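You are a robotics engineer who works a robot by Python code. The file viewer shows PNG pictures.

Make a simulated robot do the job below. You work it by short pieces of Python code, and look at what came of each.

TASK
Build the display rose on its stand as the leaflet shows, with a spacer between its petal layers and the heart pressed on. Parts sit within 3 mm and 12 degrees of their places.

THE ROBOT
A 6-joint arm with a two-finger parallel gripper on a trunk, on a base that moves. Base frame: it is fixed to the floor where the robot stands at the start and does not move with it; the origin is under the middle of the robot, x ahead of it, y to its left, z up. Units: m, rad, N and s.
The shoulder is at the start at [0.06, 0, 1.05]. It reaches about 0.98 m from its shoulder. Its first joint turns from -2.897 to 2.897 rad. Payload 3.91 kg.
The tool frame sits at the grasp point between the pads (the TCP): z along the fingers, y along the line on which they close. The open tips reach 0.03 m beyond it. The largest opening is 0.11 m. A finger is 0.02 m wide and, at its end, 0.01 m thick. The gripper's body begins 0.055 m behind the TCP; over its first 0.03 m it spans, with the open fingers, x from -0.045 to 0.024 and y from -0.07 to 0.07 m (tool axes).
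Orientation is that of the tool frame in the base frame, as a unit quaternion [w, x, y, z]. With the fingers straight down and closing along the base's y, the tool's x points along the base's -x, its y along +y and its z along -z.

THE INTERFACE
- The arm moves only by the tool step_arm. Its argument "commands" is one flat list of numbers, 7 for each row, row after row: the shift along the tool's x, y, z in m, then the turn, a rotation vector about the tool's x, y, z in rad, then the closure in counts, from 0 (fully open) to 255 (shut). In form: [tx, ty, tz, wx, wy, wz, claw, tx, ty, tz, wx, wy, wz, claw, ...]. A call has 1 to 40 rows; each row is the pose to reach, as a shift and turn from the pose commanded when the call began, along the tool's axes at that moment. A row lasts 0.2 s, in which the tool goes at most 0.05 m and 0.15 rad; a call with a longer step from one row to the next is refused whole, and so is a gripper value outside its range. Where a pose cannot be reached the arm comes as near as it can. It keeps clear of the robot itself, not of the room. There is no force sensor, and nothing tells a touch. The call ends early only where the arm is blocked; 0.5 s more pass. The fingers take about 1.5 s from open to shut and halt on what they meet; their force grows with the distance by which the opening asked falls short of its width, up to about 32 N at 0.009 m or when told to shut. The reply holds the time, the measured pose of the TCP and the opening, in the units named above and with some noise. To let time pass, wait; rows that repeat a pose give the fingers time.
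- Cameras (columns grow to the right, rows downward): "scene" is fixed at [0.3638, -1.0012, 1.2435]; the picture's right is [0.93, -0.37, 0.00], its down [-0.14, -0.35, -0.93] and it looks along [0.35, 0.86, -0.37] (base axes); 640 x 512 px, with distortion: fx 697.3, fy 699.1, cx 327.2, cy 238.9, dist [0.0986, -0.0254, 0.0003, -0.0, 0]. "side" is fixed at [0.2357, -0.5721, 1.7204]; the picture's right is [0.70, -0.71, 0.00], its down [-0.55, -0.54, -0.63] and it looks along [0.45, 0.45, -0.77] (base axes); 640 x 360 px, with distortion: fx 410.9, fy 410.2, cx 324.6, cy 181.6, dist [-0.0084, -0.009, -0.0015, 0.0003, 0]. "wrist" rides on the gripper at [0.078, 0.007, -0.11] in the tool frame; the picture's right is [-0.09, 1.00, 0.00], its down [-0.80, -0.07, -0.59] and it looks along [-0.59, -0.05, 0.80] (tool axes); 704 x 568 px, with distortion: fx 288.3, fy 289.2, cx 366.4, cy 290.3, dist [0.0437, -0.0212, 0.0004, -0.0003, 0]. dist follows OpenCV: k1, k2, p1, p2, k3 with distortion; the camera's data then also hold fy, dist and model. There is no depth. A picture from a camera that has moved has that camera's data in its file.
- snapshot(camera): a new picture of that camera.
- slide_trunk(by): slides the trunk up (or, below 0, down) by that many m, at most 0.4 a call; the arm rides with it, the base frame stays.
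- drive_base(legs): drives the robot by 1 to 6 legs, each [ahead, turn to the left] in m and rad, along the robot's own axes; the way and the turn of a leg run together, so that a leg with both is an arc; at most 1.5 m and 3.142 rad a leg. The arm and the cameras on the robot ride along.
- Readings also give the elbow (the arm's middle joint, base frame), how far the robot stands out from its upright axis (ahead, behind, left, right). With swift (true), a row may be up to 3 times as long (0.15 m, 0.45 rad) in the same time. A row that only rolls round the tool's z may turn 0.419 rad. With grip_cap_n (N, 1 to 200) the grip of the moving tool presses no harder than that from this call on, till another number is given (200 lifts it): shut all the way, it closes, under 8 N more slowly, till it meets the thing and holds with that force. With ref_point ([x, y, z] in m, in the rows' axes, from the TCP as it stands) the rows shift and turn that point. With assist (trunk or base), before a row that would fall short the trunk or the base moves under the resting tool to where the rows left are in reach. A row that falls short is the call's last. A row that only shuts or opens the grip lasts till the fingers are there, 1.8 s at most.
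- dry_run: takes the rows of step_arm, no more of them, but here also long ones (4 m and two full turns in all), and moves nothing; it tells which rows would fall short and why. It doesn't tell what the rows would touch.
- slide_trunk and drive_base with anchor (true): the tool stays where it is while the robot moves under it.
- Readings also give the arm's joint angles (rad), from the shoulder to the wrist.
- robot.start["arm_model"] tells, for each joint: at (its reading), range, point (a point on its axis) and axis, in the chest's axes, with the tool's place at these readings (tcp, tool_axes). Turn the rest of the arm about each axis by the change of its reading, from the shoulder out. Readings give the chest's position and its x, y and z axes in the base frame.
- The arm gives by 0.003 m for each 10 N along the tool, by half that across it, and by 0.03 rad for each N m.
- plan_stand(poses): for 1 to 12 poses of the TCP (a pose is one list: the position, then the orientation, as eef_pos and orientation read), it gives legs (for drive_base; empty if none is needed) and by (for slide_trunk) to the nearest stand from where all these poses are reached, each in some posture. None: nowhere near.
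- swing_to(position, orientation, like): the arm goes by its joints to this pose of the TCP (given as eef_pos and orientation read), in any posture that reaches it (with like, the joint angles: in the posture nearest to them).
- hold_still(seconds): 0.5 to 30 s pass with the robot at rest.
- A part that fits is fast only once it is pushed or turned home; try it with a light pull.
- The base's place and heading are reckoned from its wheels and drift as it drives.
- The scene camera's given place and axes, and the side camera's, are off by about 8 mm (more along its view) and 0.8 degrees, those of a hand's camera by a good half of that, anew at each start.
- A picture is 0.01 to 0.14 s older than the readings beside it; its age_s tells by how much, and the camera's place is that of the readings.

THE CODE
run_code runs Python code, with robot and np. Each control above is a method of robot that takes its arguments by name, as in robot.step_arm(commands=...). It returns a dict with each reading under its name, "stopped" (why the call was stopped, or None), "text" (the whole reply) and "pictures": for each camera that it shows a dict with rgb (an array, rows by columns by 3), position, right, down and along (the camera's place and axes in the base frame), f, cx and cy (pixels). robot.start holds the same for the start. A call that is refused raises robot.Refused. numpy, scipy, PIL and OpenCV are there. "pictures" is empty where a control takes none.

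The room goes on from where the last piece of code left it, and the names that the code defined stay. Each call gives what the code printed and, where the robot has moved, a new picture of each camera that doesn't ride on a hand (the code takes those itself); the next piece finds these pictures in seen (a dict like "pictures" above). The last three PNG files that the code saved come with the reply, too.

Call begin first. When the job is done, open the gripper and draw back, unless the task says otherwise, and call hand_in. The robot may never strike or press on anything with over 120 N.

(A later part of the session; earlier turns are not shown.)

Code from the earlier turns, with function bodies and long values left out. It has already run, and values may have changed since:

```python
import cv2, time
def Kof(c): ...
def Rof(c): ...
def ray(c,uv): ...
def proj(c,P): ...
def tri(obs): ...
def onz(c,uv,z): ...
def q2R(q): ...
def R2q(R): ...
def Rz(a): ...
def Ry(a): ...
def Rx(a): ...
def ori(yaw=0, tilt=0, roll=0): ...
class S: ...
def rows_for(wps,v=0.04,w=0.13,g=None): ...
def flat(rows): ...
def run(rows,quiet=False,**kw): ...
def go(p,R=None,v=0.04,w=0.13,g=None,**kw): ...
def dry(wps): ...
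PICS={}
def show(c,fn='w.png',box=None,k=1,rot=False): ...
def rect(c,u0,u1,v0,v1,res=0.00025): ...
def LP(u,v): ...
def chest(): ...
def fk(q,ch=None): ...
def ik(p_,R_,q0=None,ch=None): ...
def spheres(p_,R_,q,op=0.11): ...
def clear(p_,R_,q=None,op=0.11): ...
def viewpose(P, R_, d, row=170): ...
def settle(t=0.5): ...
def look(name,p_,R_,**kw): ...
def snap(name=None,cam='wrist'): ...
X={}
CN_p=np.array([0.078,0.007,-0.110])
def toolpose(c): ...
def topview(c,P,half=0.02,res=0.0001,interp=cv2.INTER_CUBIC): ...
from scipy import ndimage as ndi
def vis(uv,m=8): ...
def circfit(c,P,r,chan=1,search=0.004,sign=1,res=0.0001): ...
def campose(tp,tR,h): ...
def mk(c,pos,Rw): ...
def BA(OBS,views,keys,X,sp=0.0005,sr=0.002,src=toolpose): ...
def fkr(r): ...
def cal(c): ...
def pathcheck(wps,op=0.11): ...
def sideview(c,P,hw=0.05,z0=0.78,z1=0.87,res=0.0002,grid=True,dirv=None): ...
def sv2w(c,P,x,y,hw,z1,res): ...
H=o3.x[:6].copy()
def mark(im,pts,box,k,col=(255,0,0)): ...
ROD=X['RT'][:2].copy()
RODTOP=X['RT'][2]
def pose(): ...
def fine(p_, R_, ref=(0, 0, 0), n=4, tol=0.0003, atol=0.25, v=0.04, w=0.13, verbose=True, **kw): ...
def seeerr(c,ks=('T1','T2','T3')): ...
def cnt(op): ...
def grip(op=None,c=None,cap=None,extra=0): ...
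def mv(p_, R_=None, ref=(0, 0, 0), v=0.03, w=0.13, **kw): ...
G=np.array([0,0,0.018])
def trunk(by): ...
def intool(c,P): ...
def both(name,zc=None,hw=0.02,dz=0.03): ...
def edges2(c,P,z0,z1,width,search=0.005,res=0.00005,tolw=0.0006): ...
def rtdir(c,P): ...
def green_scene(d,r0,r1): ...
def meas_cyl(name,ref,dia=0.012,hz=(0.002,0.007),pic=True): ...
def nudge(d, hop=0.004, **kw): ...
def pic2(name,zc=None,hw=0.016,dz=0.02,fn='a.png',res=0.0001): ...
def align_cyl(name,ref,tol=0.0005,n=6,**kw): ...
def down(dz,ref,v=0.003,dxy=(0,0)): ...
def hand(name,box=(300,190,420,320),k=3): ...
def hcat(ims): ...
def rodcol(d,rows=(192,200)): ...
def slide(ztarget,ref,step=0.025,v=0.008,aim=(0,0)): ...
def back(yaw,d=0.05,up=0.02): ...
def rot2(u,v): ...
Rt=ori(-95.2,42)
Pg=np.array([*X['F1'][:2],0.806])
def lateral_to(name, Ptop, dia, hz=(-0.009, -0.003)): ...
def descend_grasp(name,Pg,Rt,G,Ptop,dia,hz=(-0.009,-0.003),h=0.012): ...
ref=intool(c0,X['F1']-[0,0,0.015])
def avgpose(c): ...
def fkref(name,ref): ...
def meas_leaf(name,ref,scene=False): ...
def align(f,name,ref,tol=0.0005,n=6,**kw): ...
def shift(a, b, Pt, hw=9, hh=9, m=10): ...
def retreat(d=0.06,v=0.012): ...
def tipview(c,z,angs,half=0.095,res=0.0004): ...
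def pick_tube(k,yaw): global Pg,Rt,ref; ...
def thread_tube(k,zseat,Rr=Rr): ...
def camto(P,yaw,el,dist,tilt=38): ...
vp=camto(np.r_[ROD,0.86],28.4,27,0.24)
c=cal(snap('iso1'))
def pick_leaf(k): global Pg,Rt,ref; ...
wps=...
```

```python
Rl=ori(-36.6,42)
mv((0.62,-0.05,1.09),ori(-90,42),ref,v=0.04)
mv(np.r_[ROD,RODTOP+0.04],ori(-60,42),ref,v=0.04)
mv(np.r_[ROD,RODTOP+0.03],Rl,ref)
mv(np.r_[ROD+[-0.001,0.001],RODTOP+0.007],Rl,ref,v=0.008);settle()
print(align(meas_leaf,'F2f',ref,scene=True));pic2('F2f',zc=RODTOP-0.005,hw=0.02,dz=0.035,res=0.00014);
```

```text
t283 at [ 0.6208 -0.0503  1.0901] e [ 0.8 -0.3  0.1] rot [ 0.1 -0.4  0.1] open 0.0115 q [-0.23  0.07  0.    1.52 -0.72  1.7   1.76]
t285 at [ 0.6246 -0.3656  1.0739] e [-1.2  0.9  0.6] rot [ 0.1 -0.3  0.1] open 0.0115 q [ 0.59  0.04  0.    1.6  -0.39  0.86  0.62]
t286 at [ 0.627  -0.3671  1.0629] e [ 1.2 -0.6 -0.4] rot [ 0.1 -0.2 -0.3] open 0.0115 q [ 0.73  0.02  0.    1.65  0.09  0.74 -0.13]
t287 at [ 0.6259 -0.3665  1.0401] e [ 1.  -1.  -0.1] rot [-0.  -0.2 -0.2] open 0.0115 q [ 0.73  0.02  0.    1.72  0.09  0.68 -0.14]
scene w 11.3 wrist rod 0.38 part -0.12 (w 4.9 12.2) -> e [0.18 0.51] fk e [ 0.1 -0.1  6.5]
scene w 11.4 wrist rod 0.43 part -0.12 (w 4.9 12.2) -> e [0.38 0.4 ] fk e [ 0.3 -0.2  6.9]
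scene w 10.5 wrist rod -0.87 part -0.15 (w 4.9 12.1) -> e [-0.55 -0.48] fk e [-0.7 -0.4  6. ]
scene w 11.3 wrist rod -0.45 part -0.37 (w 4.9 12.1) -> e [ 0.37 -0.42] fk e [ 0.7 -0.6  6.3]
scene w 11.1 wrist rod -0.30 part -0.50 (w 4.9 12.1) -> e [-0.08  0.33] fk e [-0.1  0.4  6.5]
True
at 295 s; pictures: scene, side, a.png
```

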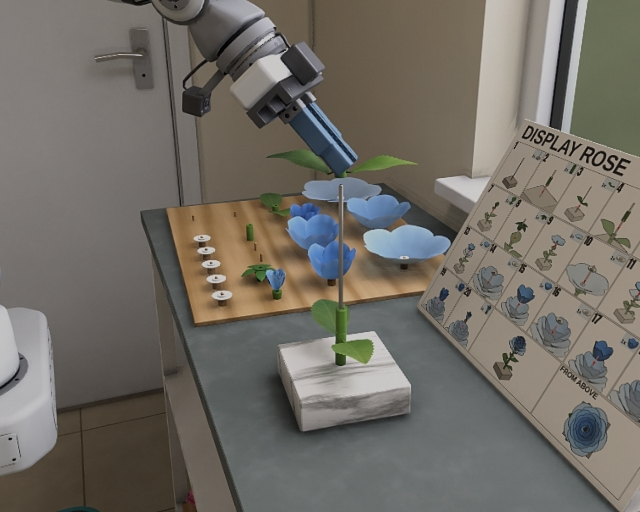

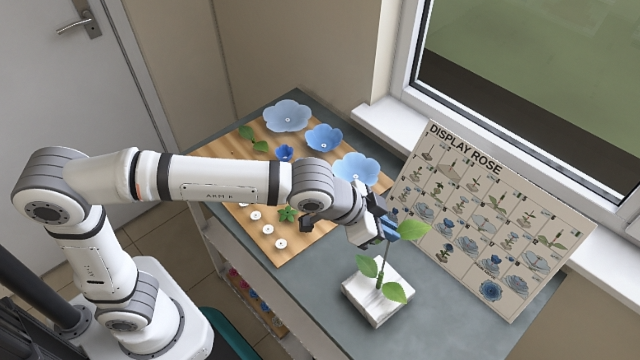

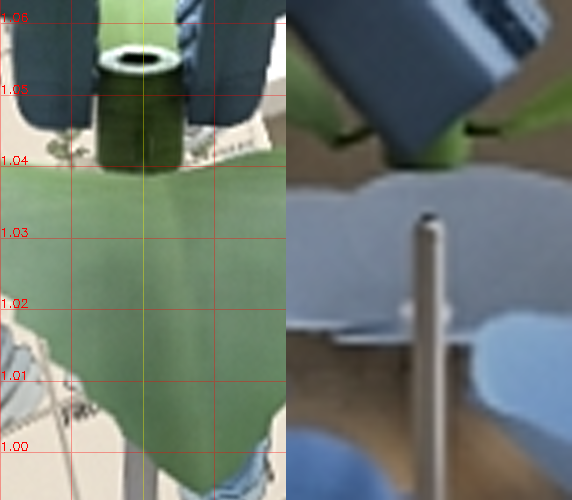

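```python
def thread_leaf(k,zseat,yaw):
    up=S.R.T@np.array([0,0,1.]);P=pose()[0]+pose()[1]@ref
    down(P[2]-RODTOP+0.0035,ref);settle();snap(k+'g')
    sh=shift(k+'f',k+'g',ref+up*0.014,12,6);print(sh);assert abs(sh[0]).max()<1
    assert slide(zseat+0.001,ref);settle();snap(k+'h');d=snap(k+'h_s','scene');print(rodcol(d))
    grip(0.026,extra=1);settle();c=cal(snap(k+'j'))
    retreat(0.07);settle();c2=cal(snap(k+'k'))
    show(hcat([hand(k+'h',(280,140,440,320),2),sideview(c,np.r_[ROD,zseat],0.025,zseat-0.03,zseat+0.03,0.00014),tipview(c2,zseat+0.015,[yaw,yaw+180])]),'a.png')
thread_leaf('F2',0.889,-36.6)
```

```text
t296 ref-rod [ 0.1  0.2 -3.4] z 1.0299 fk-cmd [ 2.8 -0.5 -0.4] [ 0.  -0.2 -0.2] open 0.0115
(array([0., 0.]), 1.0)
t298 ref-rod [  0.2   0.1 -26.7] z 1.0066 fk-cmd [ 2.8 -0.5  1.3] [-0.1 -0.5 -0.2] open 0.0115
t299 ref-rod [  0.2   0.4 -52.8] z 0.9805 fk-cmd [ 3.  -0.2  0.2] [ 0.  -0.2 -0.2] open 0.0115
t300 ref-rod [  0.2  -0.1 -78.8] z 0.9545 fk-cmd [ 3.1 -0.4 -0.8] [-0.  -0.3 -0.2] open 0.0115
t301 ref-rod [   0.3    0.2 -104.9] z 0.9284 fk-cmd [ 3.3 -0.2 -1.9] [ 0.1 -0.3 -0.2] open 0.0115
t302 ref-rod [   0.2   -0.3 -128.4] z 0.9048 fk-cmd [ 3.4 -0.4 -0.5] [-0.1 -0.4 -0.2] open 0.0115
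t303 ref-rod [  -0.1   -0.3 -142.5] z 0.8908 fk-cmd [ 3.2 -0.7  0.4] [-0.  -0.4 -0.2] open 0.0115
[122. 122. 120. 122. 133. 129.  91.  90. 113. 184. 149. 119. 117. 119. 119. 121. 126.]
grip 195 opening 0.0253
at 307 s; pictures: scene, side, a.png
```

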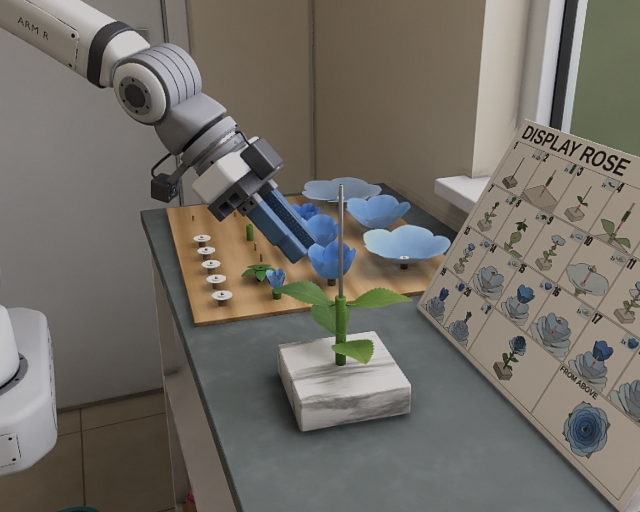

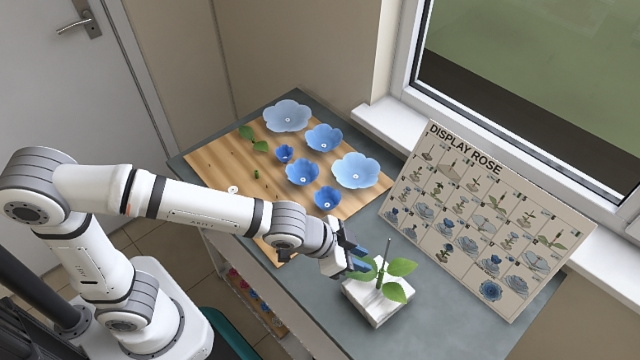

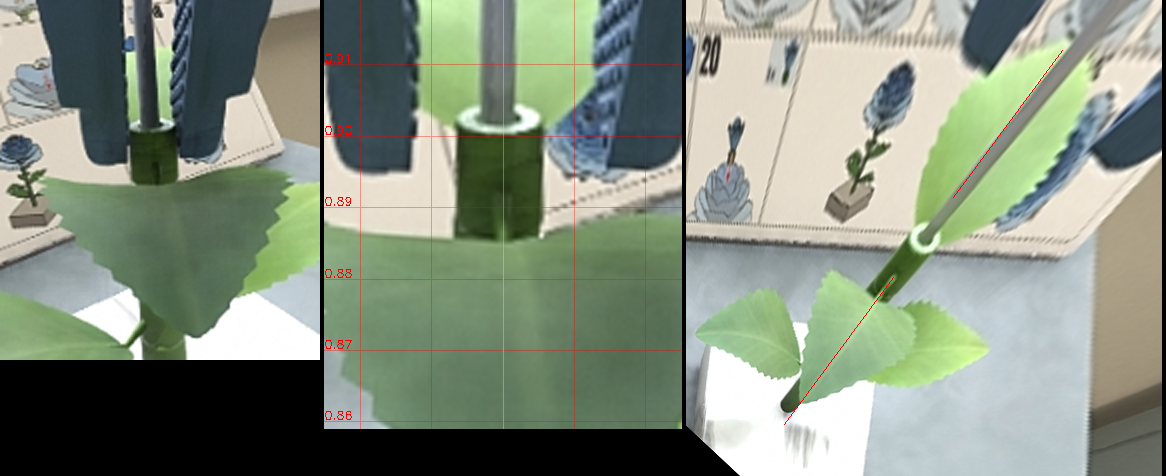

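```python
wps=[((0.57,-0.30,1.02),ori(-30,35)),((0.61,-0.10,1.0),ori(10,15)),((0.64,0.08,0.97),ori(40,20))]
pathcheck(wps+[((0.64,0.11,0.90),ori(45,42))],0.03);run(rows_for(wps),quiet=True)
pick_tube('T3',45)
thread_tube('T3',0.903)
show(hcat([hand('T3d'),pic2('T3h',zc=0.91,hw=0.025,dz=0.03,res=0.00016,fn=None)]),'a.png')
```

```text
max joint step 0.30 rod 0.046 leaflet 0.273 lowest 0.871 q [-0.04 -0.01  0.    2.25  1.01  0.57 -1.54]
t311 at [0.6543 0.1217 0.8914] e [0.2 1.1 0.4] rot [-0.1  0.1  0.2] open 0.0253 q [-0.04 -0.    0.    2.22  0.99  0.57 -1.5 ]
t312 at [0.6553 0.1201 0.8476] e [ 1.2 -0.5  1.6] rot [-0.1  0.1  0.2] open 0.0253 q [-0.04  0.07  0.    2.28  1.18  0.51 -1.73]
seen off [-0.2 -0.6  0. ] 58.17964172363281
t314 at [0.6561 0.1202 0.8244] e [ 2.  -0.4  1.4] rot [0.  0.1 0.1] open 0.0253 q [-0.04  0.11  0.    2.31  1.31  0.49 -1.87]
t315 at [0.6559 0.1202 0.8117] e [ 1.8 -0.4  0.7] rot [-0.   0.2  0.2] open 0.0253 q [-0.04  0.14  0.    2.32  1.37  0.48 -1.95]
in tool [-1.8  1.4 14.8] w 12.1
in tool [-1.3  0.5 15.1] w 12.1
in tool [-2.5 -0.3 13.9] w 12.2
grip 255 opening 0.0116
ref [0.0161 0.     0.0361]
t322 at [0.6546 0.12   0.8412] e [ 0.5 -0.6  0.2] rot [0.4 0.  0.1] open 0.0115 q [-0.04  0.08  0.    2.29  1.23  0.51 -1.78]
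t323 at [0.6547 0.12   0.9317] e [ 0.6 -0.6  0.7] rot [0.3 0.  0.1] open 0.0115 q [-0.04 -0.06  0.    2.16  0.87  0.65 -1.35]
t326 at [ 0.6324 -0.1014  1.0807] e [ 2.4 -1.4  0.7] rot [ 0.4 -0.   0.1] open 0.0115 q [ 0.45 -0.21  0.    1.83  0.55  1.   -0.89]
t328 at [ 0.6259 -0.3673  1.0731] e [ 0.1 -0.8 -0.2] rot [-0.2 -0.2  0.2] open 0.0115 q [ 0.89  0.09  0.    1.53  0.57  1.01 -0.94]
t329 at [ 0.6263 -0.3662  1.0388] e [ 1.4 -0.7 -1.5] rot [-0.2 -0.3  0.2] open 0.0115 q [ 0.89  0.09  0.    1.63  0.61  0.93 -1.  ]
wrist rod -0.90 part -0.65 (w 5.0 11.9) scene -0.65 (w 11.1) -> e [-0.77 -0.1 ] fk e [0.1 0.5 5.2]
wrist rod -0.80 part -0.45 (w 5.0 11.9) scene 0.74 (w 11.6) -> e [ 0.63 -0.48] fk e [1.3 0.1 6. ]
wrist rod -0.37 part -0.15 (w 5.0 11.9) scene 0.11 (w 11.4) -> e [ 0.03 -0.23] fk e [ 0.8 -0.1  6. ]
t334 ref-rod [ 0.8 -0.3 -3.5] z 1.0298 fk-cmd [ 3.  -1.3 -0.6] [-0.2 -0.3  0.2] open 0.0115
(array([0., 0.]), 1.0)
t335 ref-rod [  0.3   0.1 -27. ] z 1.0062 fk-cmd [ 2.7 -1.2  0.8] [ 0.2 -0.4  0. ] open 0.0115
t336 ref-rod [  0.8   0.6 -51.9] z 0.9814 fk-cmd [ 3.4 -0.6  1. ] [ 0.2 -0.2  0.2] open 0.0115
t338 ref-rod [  0.6   0.  -78.7] z 0.9546 fk-cmd [ 3.7 -0.9 -0.8] [ 0.3 -0.3  0.1] open 0.0115
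t339 ref-rod [   0.1   -0.3 -101.9] z 0.9314 fk-cmd [ 3.5 -1.2  1. ] [ 0.2 -0.3  0.2] open 0.0115
t340 ref-rod [   0.7    0.6 -128.2] z 0.9051 fk-cmd [ 4.2 -0.4 -0.3] [ 0.2 -0.3  0.1] open 0.0115
t340 ref-rod [   0.1    0.3 -129.9] z 0.9034 fk-cmd [ 4.  -0.4 -0.9] [ 0.2 -0.3  0.1] open 0.0115
[123. 122. 121. 122. 130. 113.  88.  91. 116. 187. 150. 119. 117. 119. 118. 121. 126.]
at 341 s; pictures: scene, side, a.png
```

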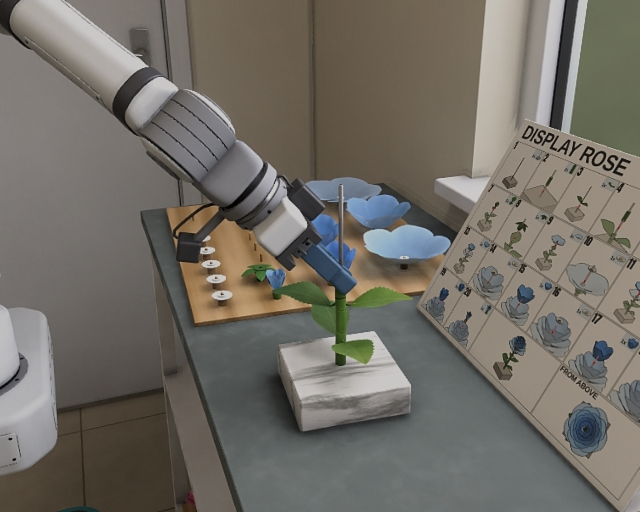

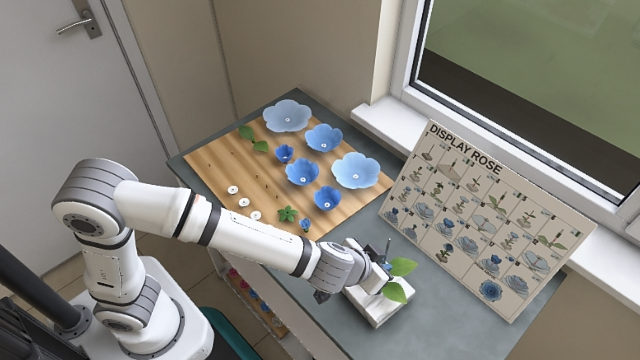

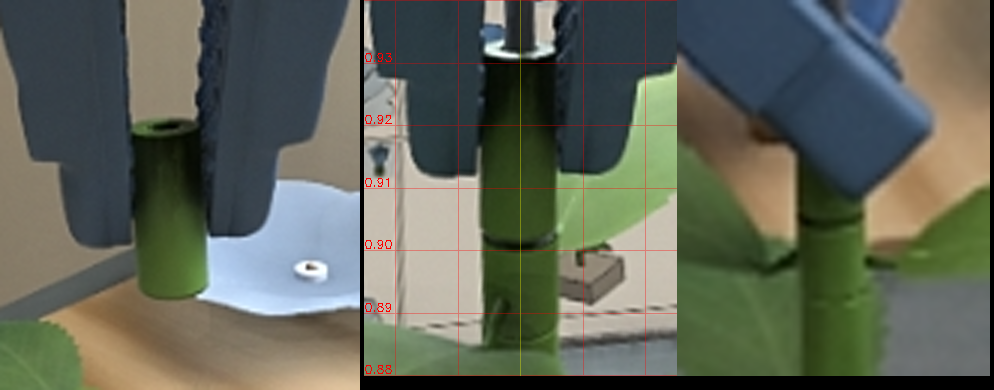

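```python
grip(0.026,extra=1);settle();retreat(0.08)
wps=[((0.56,-0.33,1.04),ori(-8,35)),((0.60,-0.12,1.03),ori(0,10)),((0.68,0.10,0.98),ori(-60,15)),((0.74,0.25,0.93),ori(-95,42))]
pathcheck(wps,0.03);run(rows_for(wps),quiet=True)
pick_leaf('F3')
Rl=ori(23.4,42)
mv((0.66,-0.05,1.09),ori(-90,42),ref,v=0.04)
mv(np.r_[ROD,RODTOP+0.04],ori(-60,42),ref,v=0.04)
mv(np.r_[ROD,RODTOP+0.035],ori(-15,42),ref)
mv(np.r_[ROD,RODTOP+0.03],Rl,ref)
mv(np.r_[ROD+[-0.001,0.001],RODTOP+0.007],Rl,ref,v=0.008);settle()
print(align(meas_leaf,'F3f',ref,scene=False));pic2('F3f',zc=RODTOP-0.005,hw=0.02,dz=0.035,res=0.00014,fn='b.png');
```

```text
grip 195 opening 0.0255
max joint step 0.17 rod 0.044 leaflet 0.294 lowest 0.901 q [-0.61  0.77  0.    0.97 -0.57  1.87  2.23]
t350 at [0.7404 0.2443 0.8983] e [-0.2  0.8  2.3] rot [-0.1 -0.2 -0. ] open 0.0255 q [-0.61  0.8   0.    0.98 -0.56  1.84  2.26]
t351 at [0.741  0.2432 0.8464] e [ 0.4 -0.3  0.4] rot [-0.  -0.2 -0.1] open 0.0255 q [-0.61  0.82  0.    1.07 -0.55  1.74  2.32]
seen off [0.5 0.1 0. ] 105.66333770751953
t353 at [0.7415 0.2418 0.8185] e [ 0.9 -1.7  0.5] rot [-0.  -0.2 -0.1] open 0.0255 q [-0.61  0.84  0.    1.11 -0.54  1.69  2.35]
t354 at [0.7419 0.2438 0.8075] e [1.3 0.3 1.5] rot [-0.1 -0.2 -0.1] open 0.0255 q [-0.61  0.86  0.    1.11 -0.54  1.68  2.36]
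in tool [ 4.2 -1.1 23.1] w 12.1
in tool [ 3.8 -0.2 21.8] w 12.0
grip 255 opening 0.0116
ref [0.0138 0.     0.0334]
t360 at [0.7416 0.2433 0.8322] e [ 1.  -0.1  1.2] rot [-0.1 -0.3 -0.1] open 0.0116 q [-0.61  0.84  0.    1.09 -0.55  1.72  2.34]
t361 at [0.7416 0.2437 0.9262] e [1.  0.2 0.2] rot [-0.1 -0.2 -0.1] open 0.0116 q [-0.61  0.79  0.    0.91 -0.57  1.91  2.22]
t364 at [ 0.663  -0.0531  1.0908] e [ 3.  -3.1  0.8] rot [0.1 0.1 0.1] open 0.0116 q [-0.2   0.18  0.    1.39 -0.72  1.71  1.72]
t366 at [ 0.6261 -0.3684  1.0724] e [ 0.2 -1.8 -0.9] rot [-0.2 -0.2  0.1] open 0.0116 q [ 0.59  0.04  0.    1.6  -0.4   0.85  0.62]
t368 at [ 0.6273 -0.3672  1.0676] e [ 1.5 -0.7 -0.7] rot [ 0.  -0.1  0.2] open 0.0116 q [ 0.86  0.07  0.    1.58  0.5   0.91 -0.79]
t370 at [ 0.6265 -0.3673  1.0638] e [ 0.6 -0.8  0.5] rot [-0.1 -0.2 -0.2] open 0.0116 q [ 0.97  0.28  0.    1.33  0.73  1.41 -1.45]
t371 at [ 0.6261 -0.3664  1.04  ] e [ 1.2 -0.9 -0.3] rot [-0.  -0.2 -0.2] open 0.0116 q [ 0.97  0.27  0.    1.4   0.74  1.36 -1.49]
wrist rod 0.33 part 0.15 (w 4.8 12.2) -> e [-0.34  0.06] fk e [-0.2 -0.5  7. ]
True
at 371 s; pictures: scene, side, a.png, b.png
```

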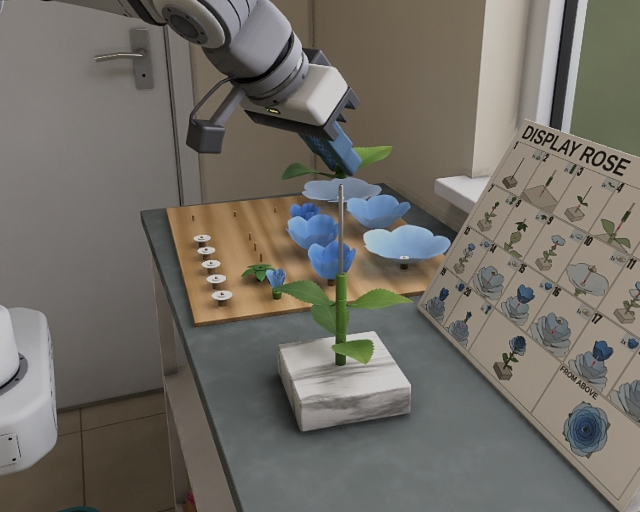

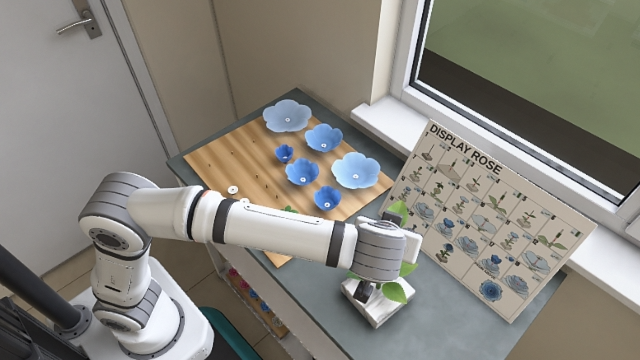

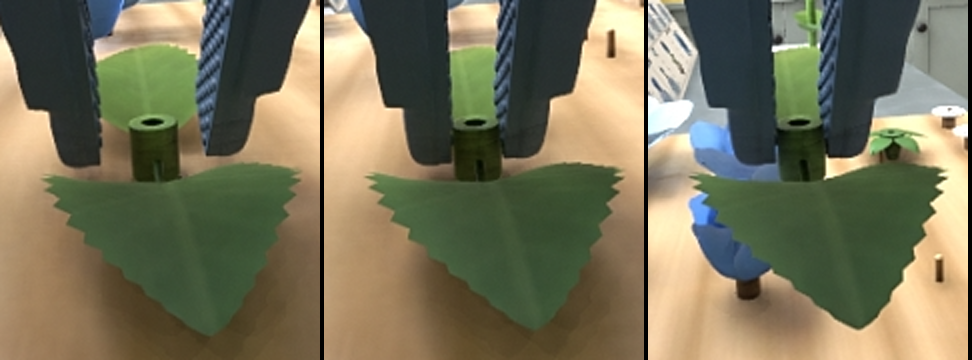

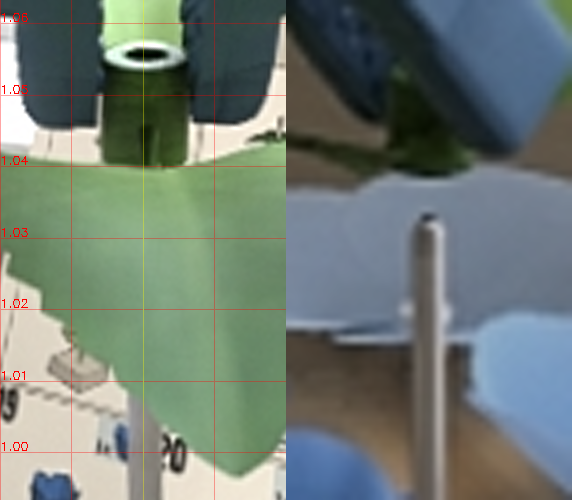

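```python
thread_leaf('F3',0.9305,23.4)
vp=camto(np.r_[ROD,0.92],28.4,25,0.29,45);pathcheck([vp],0.026)
run(rows_for([vp],0.02),quiet=True);grip(0.11,extra=1);settle();c=cal(snap('iso2'))
show(hcat([sideview(c,np.r_[ROD,0.9],0.09,0.79,1.0,0.00035,grid=False),rect(PICS['LV2'],0.095,0.15,0.115,0.175,0.0001),rect(PICS['LV6'],0.188,0.232,0.255,0.308,0.0001)]),'b.png')
```

```text
t372 ref-rod [-0.2  0.3 -4.7] z 1.0286 fk-cmd [ 2.2 -0.3 -0.9] [ 0.  -0.1 -0.2] open 0.0116
(array([0., 0.]), 1.0)
t374 ref-rod [  0.1  -0.3 -28.6] z 1.0047 fk-cmd [ 2.4 -0.8  0.1] [ 0.  -0.  -0.2] open 0.0116
t376 ref-rod [  0.1   0.1 -54.4] z 0.9789 fk-cmd [ 2.5 -0.5 -0.7] [-0.  -0.1 -0.2] open 0.0116
t377 ref-rod [  0.3   0.  -79. ] z 0.9543 fk-cmd [ 2.7 -0.6 -0.3] [ 0.1 -0.1 -0.2] open 0.0116
t378 ref-rod [   0.1    0.1 -103.3] z 0.9300 fk-cmd [ 2.7 -0.4 -1.8] [-0.  -0.1 -0.2] open 0.0116
[200. 200. 200. 201. 197. 180. 147. 132. 140. 189. 151. 121. 119. 121. 120. 122. 126.]
grip 195 opening 0.0251
max joint step 0.07 rod 0.059 leaflet 0.297 lowest 0.991 q [ 1.22  0.35  0.    1.45  0.78  1.51 -1.83]
grip 0 opening 0.1095
at 385 s; pictures: scene, side, a.png, b.png
```

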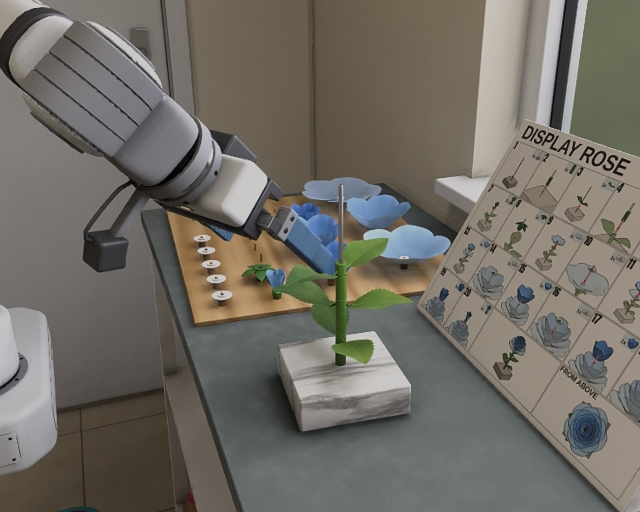

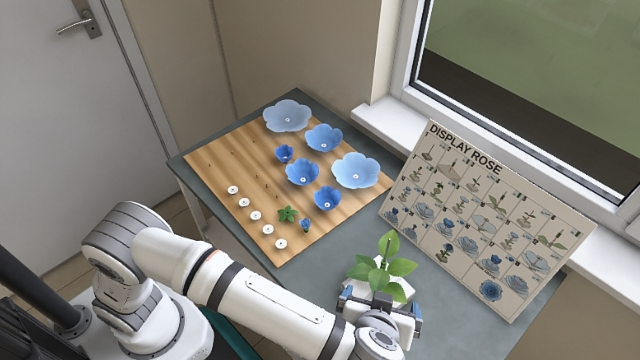

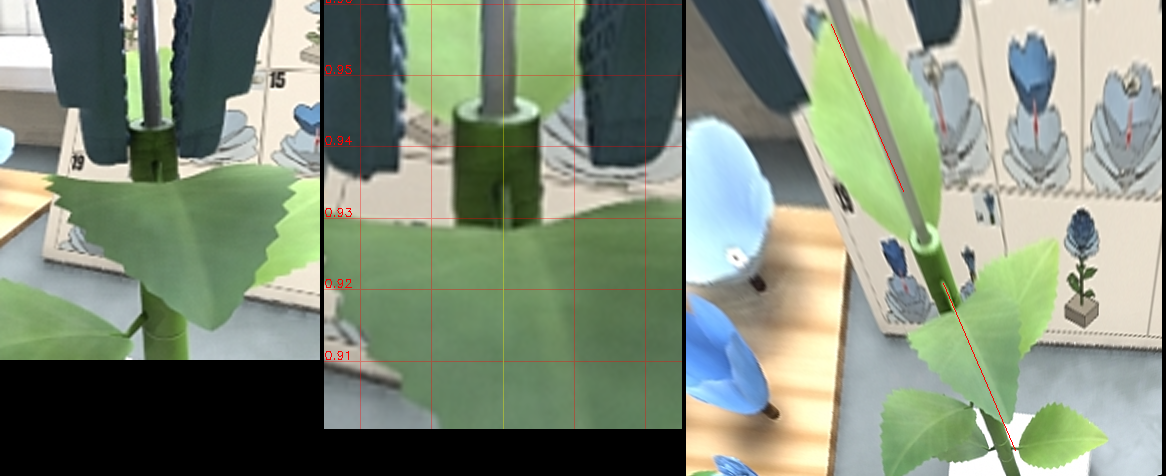

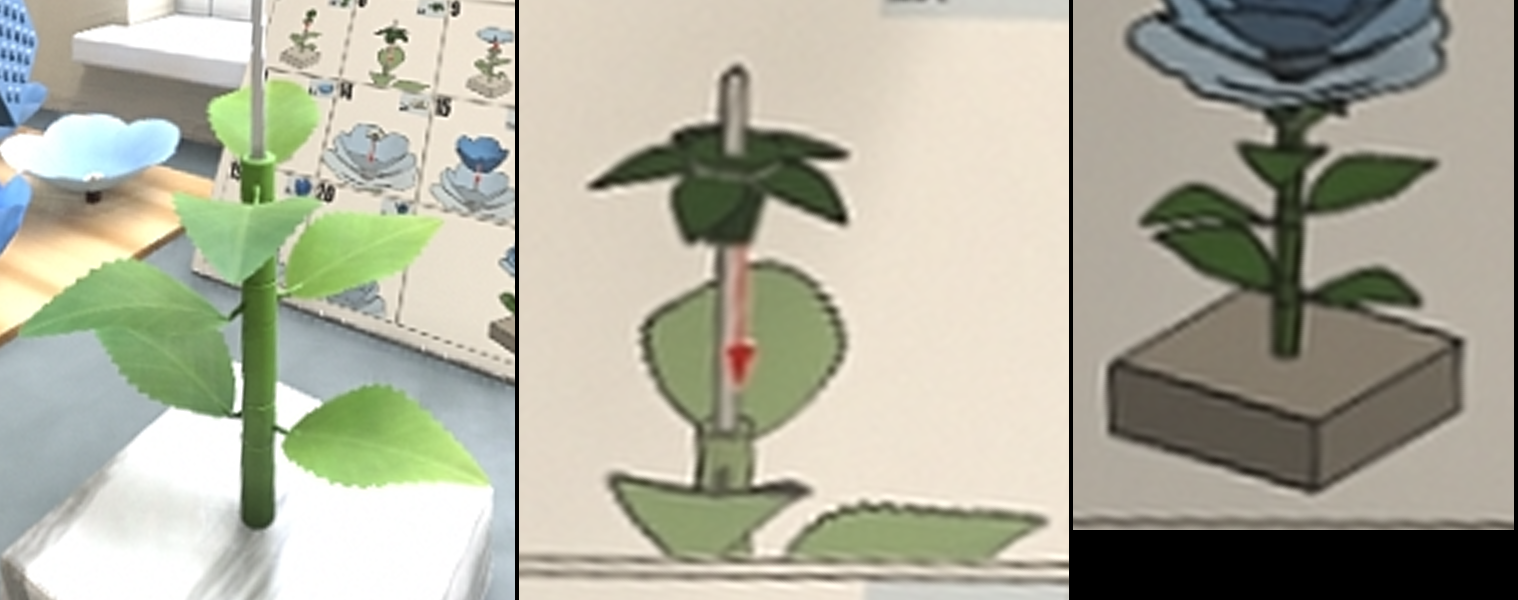

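```python
wps=[((0.50,-0.42,1.05),None),((0.52,-0.28,1.08),ori(20,35)),((0.57,-0.12,0.98),ori(30,42))]
vp=camto(X['SE']+[0,-0.02,-0.008],40,14,0.20,52);print(vp[0])
pathcheck(wps+[(vp[0]+[0,0,0.05],vp[1]),vp])
run(rows_for(wps+[(vp[0]+[0,0,0.05],vp[1])]),quiet=True)
print(S.p-S.R@np.array([0,0,0]),S.p+S.R@np.array([0.01,0.055,0.03]),S.p+S.R@np.array([0.01,-0.055,0.03]),S.p+S.R@CN_p)
```

```text
[ 0.5791 -0.1168  0.8473]
max joint step 0.19 rod 0.066 leaflet 0.188 lowest 0.819 q [ 0.71  0.12  0.    2.37  1.23  0.97 -2.32]
[ 0.5791 -0.1168  0.8973] [ 0.5571 -0.0634  0.8709] [ 0.6278 -0.1477  0.8709] [ 0.4714 -0.198   0.9035]
at 388 s; pictures: scene, side
```

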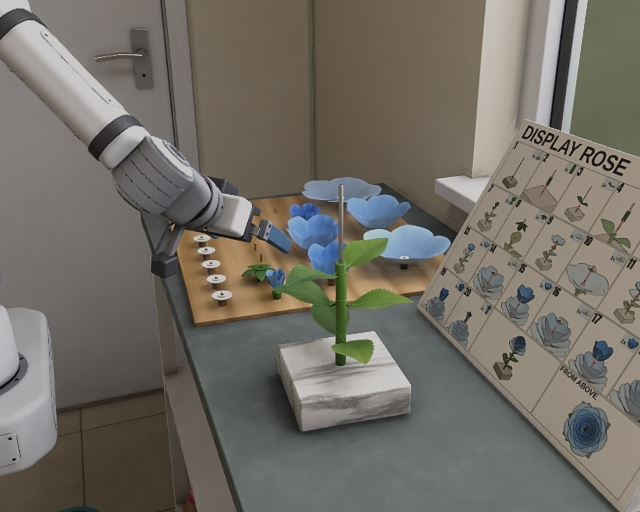

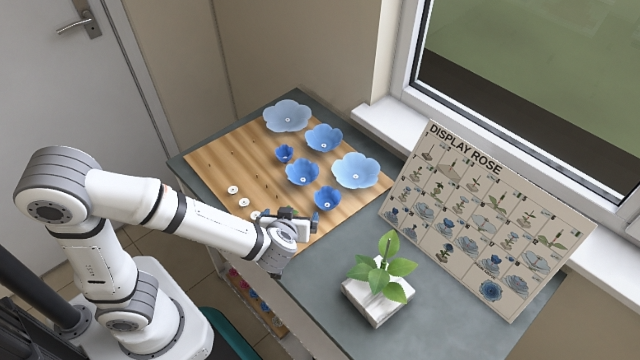

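```python
go(S.p+[0,0,-0.04],v=0.01,quiet=True);settle();c=cal(snap('se_side'))
go(S.p+[0,0,0.06],v=0.015,quiet=True)
show(np.vstack([hcat([sideview(c,X['SE'],0.036,0.78,0.82,0.0001),sideview(cal('f1d'),X['SE'],0.036,0.78,0.82,0.0001)]),hcat([sideview(c,X['HE'],0.022,0.78,0.84,0.0001),sideview(c,X['S1'],0.022,0.78,0.82,0.0001),sideview(cal('t1b'),X['SE'],0.028,0.78,0.83,0.0001)])[:,:1448]]),'a.png')
```

```text
at 391 s; pictures: scene, side, a.png
```

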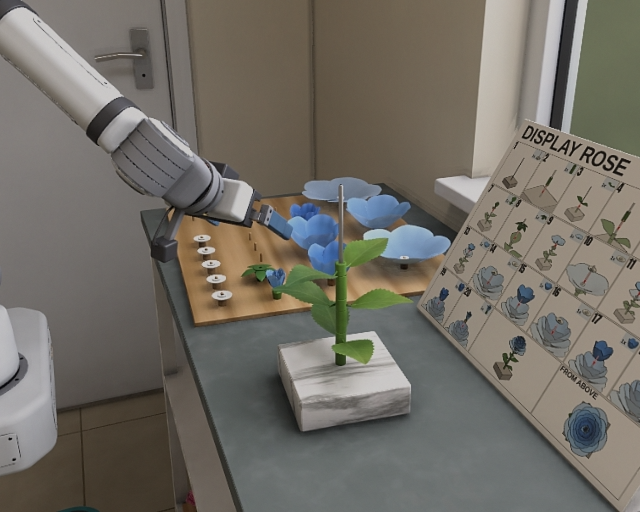

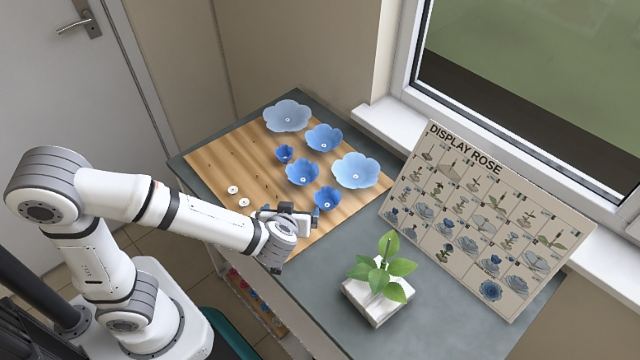

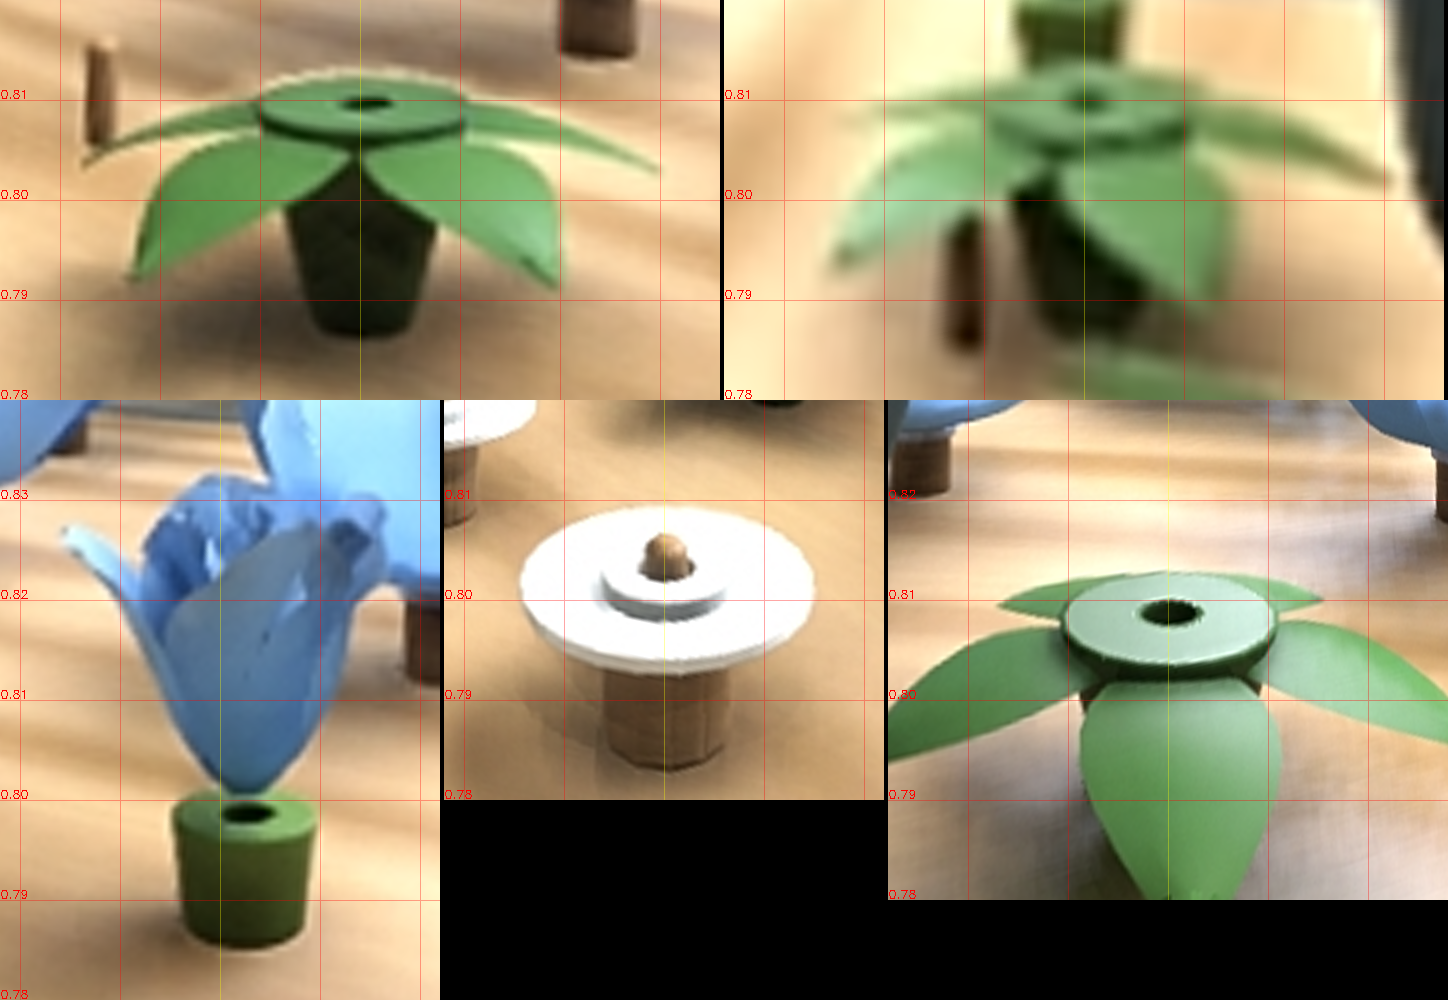

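```python
go((0.63,-0.06,0.96),ori(10,15),quiet=True);go((0.66,-0.05,0.93),ori(0,0),quiet=True)
def trunk(by):
    r=robot.slide_trunk(by=by,anchor=True);S.last=r;settle();print(r['stopped'],S.last['chest position'],S.last['eef_pos'])
    S.R=pose()[1];S.p=pose()[0]-S.off
trunk(0.14)
GT=np.array([0,0,0.03])
mv((0.675,-0.065,0.86),ori(0,0),GT);settle();c=cal(snap('se_top'))
Q,sco=circfit(c,X['SE'],0.0029);print(Q-X['SE'],sco)
def polar_tips(c,P,z,chanf,rmax=0.045,res=0.0002):
    im=topview(c,np.r_[P[:2],z],rmax,res);return im
im=topview(c,np.r_[X['SE'][:2],0.797],0.04,0.00016)
show(hcat([im,topview(c,np.r_[X['HE'][:2],0.826],0.025,0.0001)]),'a.png')
g=im[...,1].astype(int)-im[...,0];m=ndi.binary_opening(g>12,iterations=1);lab,n=ndi.label(m);m=lab==np.argmax(np.bincount(lab.ravel())[1:])+1
yy,xx=np.nonzero(m);dx=-(yy-250)*0.00016;dy=-(xx-250)*0.00016;r_=np.hypot(dx,dy);a_=np.degrees(np.arctan2(dy,dx))
rem=np.ones(len(r_),bool)
for i in range(5):
    j=np.argmax(r_*rem);print('tip %.1f r %.4f mod72 %.1f'%(a_[j],r_[j],a_[j]%72));rem&=abs((a_-a_[j]+180)%360-180)>35
```

```text
None [0.1349, 0.0002, 0.9891] [0.6633, -0.0493, 0.9299]
t398 at [ 0.6759 -0.0637  0.8592] e [ 0.9  1.3 -0.8] rot [ 0.1  0.3 -0.2] open 0.1095 q [ 0.13  0.44  0.    1.94  0.    0.77 -0.13]
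[-0.0011  0.0001  0.    ] 87.8917236328125
tip -174.9 r 0.0326 mod72 41.1
tip 113.6 r 0.0323 mod72 41.6
tip -104.0 r 0.0318 mod72 40.0
tip 41.7 r 0.0315 mod72 41.7
tip -31.3 r 0.0311 mod72 40.7
at 399 s; pictures: scene, side, a.png
```

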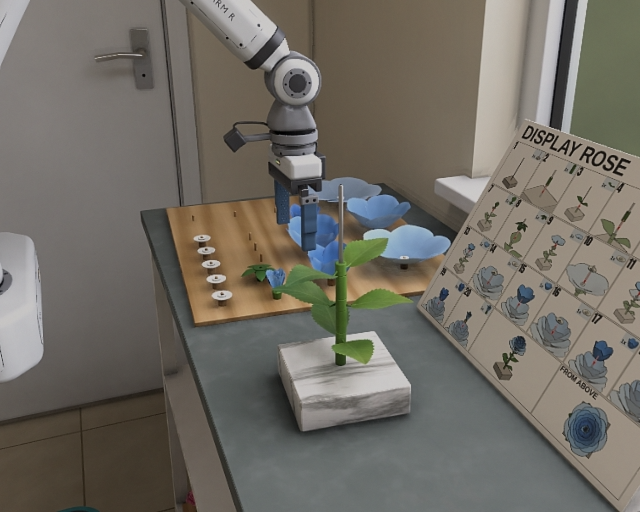

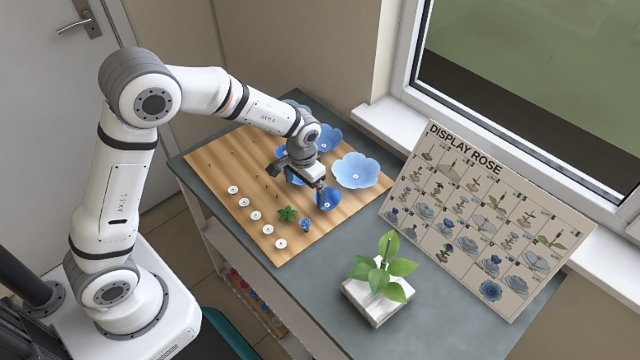

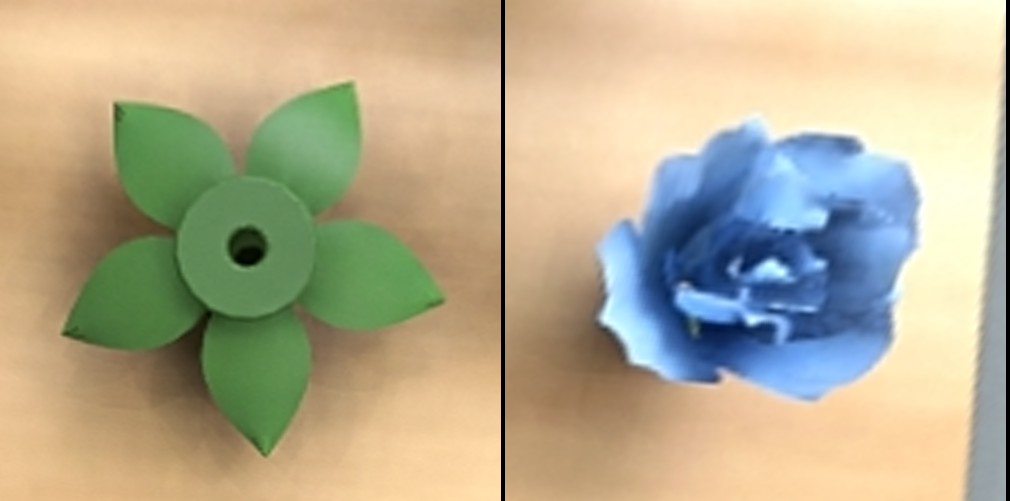

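```python
X['SE']=np.array([0.6221,-0.0494,0.8098])
grip(0.030)
Rt=ori(-31,0);Pg=np.r_[X['SE'][:2],0.8068]
mv(Pg+[0,0,0.05],Rt,GT);mv(Pg+[0,0,0.012],Rt,GT,v=0.012);settle()
def hole_in_tool(name,P,r=0.0029,chan=1,search=0.004,sign=1):
    c=cal(snap(name));Q,sco=circfit(c,P,r,chan=chan,search=search,sign=sign,res=0.00005);t=intool(c,Q)
    print('seen off',((Q-P)*1000).round(1),'in tool',(t*1000).round(1),'score %.0f'%sco);return t,c
t,c=hole_in_tool('SEa',X['SE'])
show(hcat([hand('SEa',(270,140,450,320),3),cv2.resize(snap(None,'scene')['rgb'][230:300,225:295],None,fx=7.7,fy=7.7,interpolation=cv2.INTER_CUBIC)]),'a.png')
```

```text
grip 185 opening 0.0304
t404 at [ 0.6229 -0.0492  0.8569] e [0.8 0.2 0.1] rot [ 0.  -0.2 -0.3] open 0.0304 q [0.12 0.34 0.   2.12 0.   0.68 0.43]
t406 at [ 0.6218 -0.0492  0.8193] e [-0.3  0.2  0.5] rot [ 0.  -0.1 -0.1] open 0.0304 q [0.12 0.41 0.   2.15 0.   0.58 0.43]
seen off [-0.1  0.   0. ] in tool [-0.1 -0.2 39.4] score 118
at 406 s; pictures: scene, side, a.png
```

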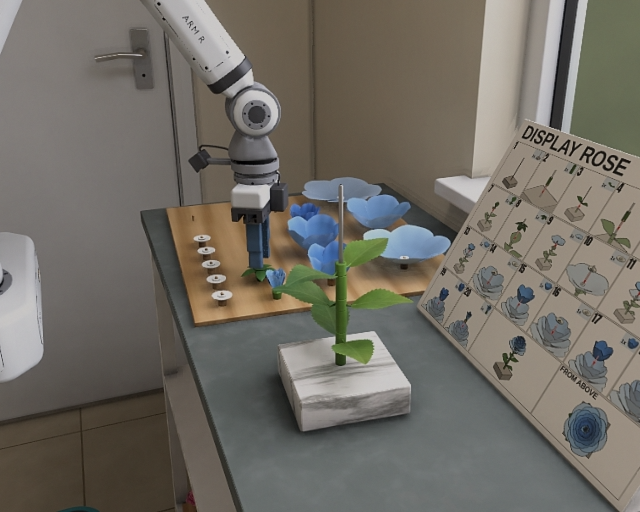

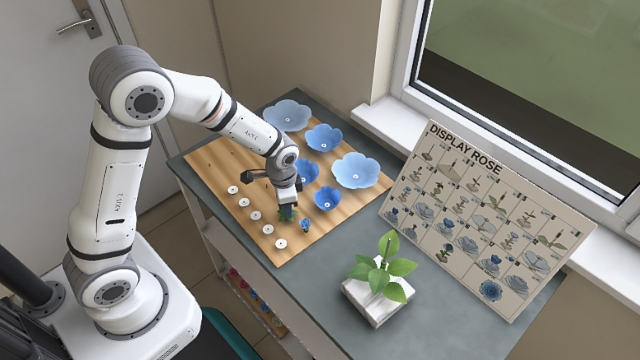

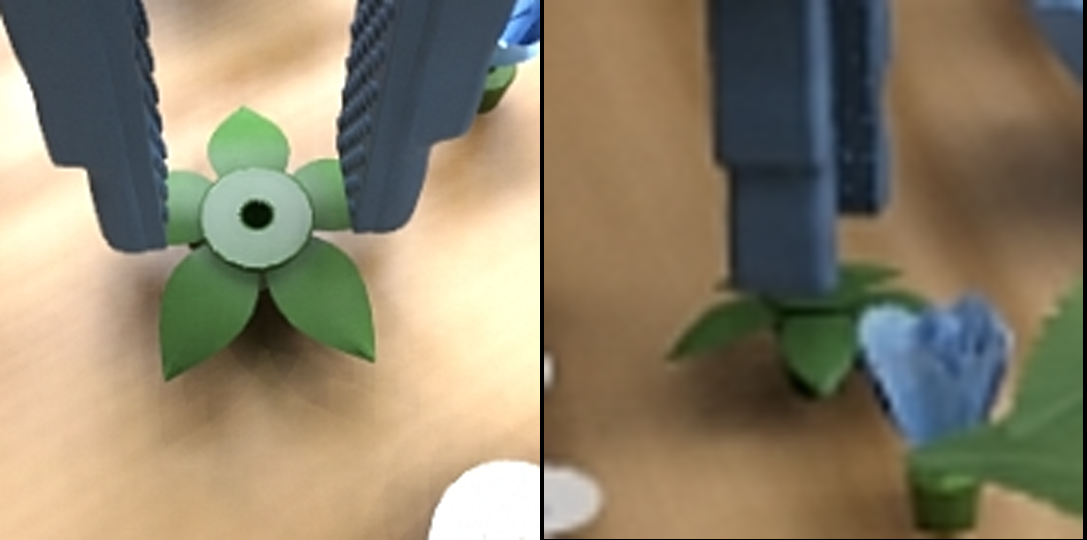

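```python
mv(Pg+[0,0,0.004],Rt,GT,v=0.004);settle();t,c=hole_in_tool('SEb0',X['SE'])
mv(Pg,Rt,GT,v=0.002);settle();t,c=hole_in_tool('SEb',X['SE'])
grip(c=255,cap=12);settle(0.8);print(S.last['opening']);t,c=hole_in_tool('SEc',X['SE'])
mv(Pg+[0,0,0.006],Rt,GT,v=0.002);settle();snap('SEd')
show(hcat([hand('SE'+x,(300,170,420,300),3) for x in 'bcd']),'a.png');print(shift('SEc','SEd',t))
```

```text
t407 at [ 0.6222 -0.0492  0.8116] e [0.1 0.2 0.8] rot [ 0.  -0.1 -0.1] open 0.0304 q [0.12 0.42 0.   2.15 0.   0.56 0.43]
seen off [-0.8  0.2  0. ] in tool [ 0.4 -0.3 31.8] score 114
t408 at [ 0.6208 -0.0482  0.8078] e [-1.3  1.2  1. ] rot [ 0.1  0.  -0.1] open 0.0304 q [0.12 0.43 0.   2.15 0.   0.56 0.43]
seen off [-2.   1.2  0. ] in tool [ 0.6 -0.4 27.9] score 109
grip 255 opening 0.0197
0.0197
seen off [0.4 0.6 0. ] in tool [-0.9  0.1 28.9] score 101
t412 at [ 0.6214 -0.0485  0.8119] e [-0.7  0.9 -0.9] rot [ 0.   0.1 -0.1] open 0.0197 q [0.12 0.42 0.   2.15 0.   0.57 0.43]
(array([0., 0.]), 1.0)
at 413 s; pictures: scene, side, a.png
```

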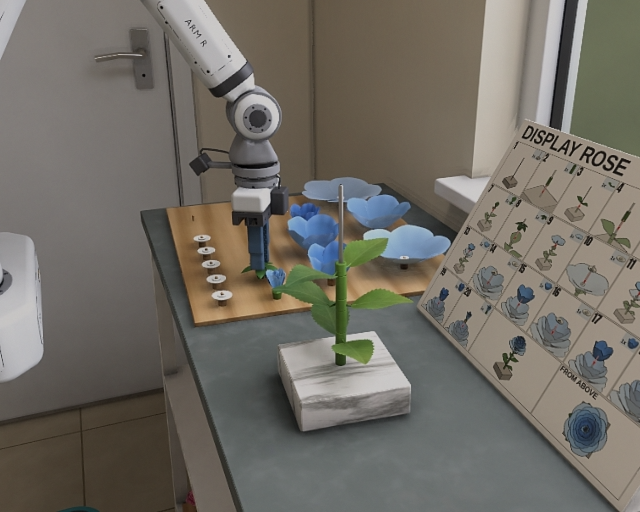

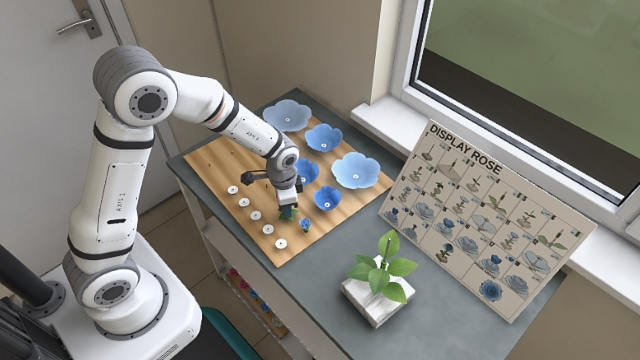

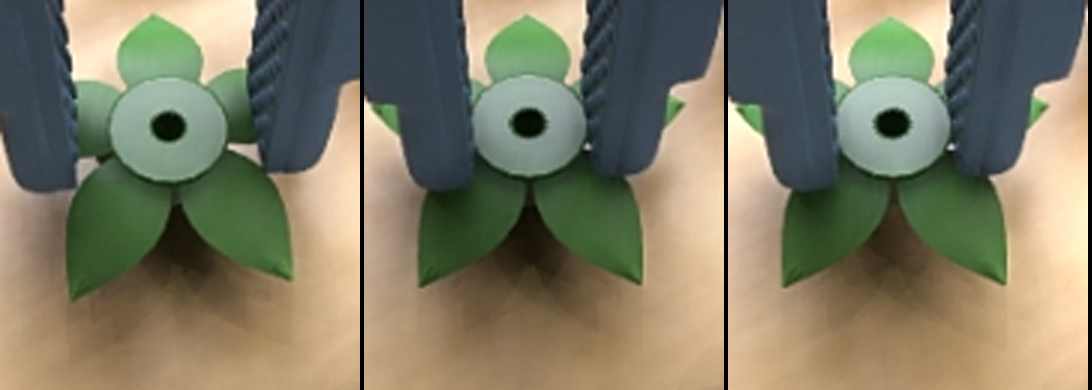

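```python
mv(Pg+[0,0,0.06],Rt,GT,v=0.012)
ref=np.array([-0.0003,0,0.0275+0.022])
Rs=ori(-24.6,0)
mv((0.625,-0.12,1.07),Rs,ref,v=0.03);mv(np.r_[ROD,RODTOP+0.04],Rs,ref,v=0.03)
mv(np.r_[ROD+[-0.001,0.001],RODTOP+0.01],Rs,ref,v=0.01);settle()
c=cal(snap('SEe'));d=snap('SEe_s','scene');print(shift('SEc','SEe',np.array([0,0,0.028])),((fkref('SEe',ref)-np.r_[ROD,RODTOP])*1000).round(1))
show(hcat([hand('SEe',(300,130,420,300),4),cv2.resize(d['rgb'][135:205,301:381],None,fx=9.7,fy=9.7,interpolation=cv2.INTER_CUBIC)]),'a.png')
```

```text
t415 at [ 0.6227 -0.0477  0.8658] e [ 0.6  1.7 -1. ] rot [0.  0.1 0. ] open 0.0197 q [0.11 0.32 0.   2.11 0.   0.71 0.43]
t417 at [ 0.6257 -0.1201  1.0706] e [ 0.7 -0.1  0.6] rot [ 0.3 -0.1 -0.1] open 0.0197 q [0.28 0.1  0.   1.72 0.   1.31 0.16]
t420 at [ 0.6258 -0.367   1.0725] e [-0.  -0.5 -0.8] rot [ 0.3 -0.1 -0.1] open 0.0197 q [ 0.71  0.41  0.    1.3   0.    1.44 -0.28]
t421 at [ 0.6239 -0.366   1.0426] e [-0.9 -0.5 -0.7] rot [ 0.3 -0.  -0.1] open 0.0197 q [ 0.71  0.41  0.    1.38  0.    1.36 -0.28]
(array([0., 0.]), 0.99) [-1.2  0.2  9.2]
at 421 s; pictures: scene, side, a.png
```

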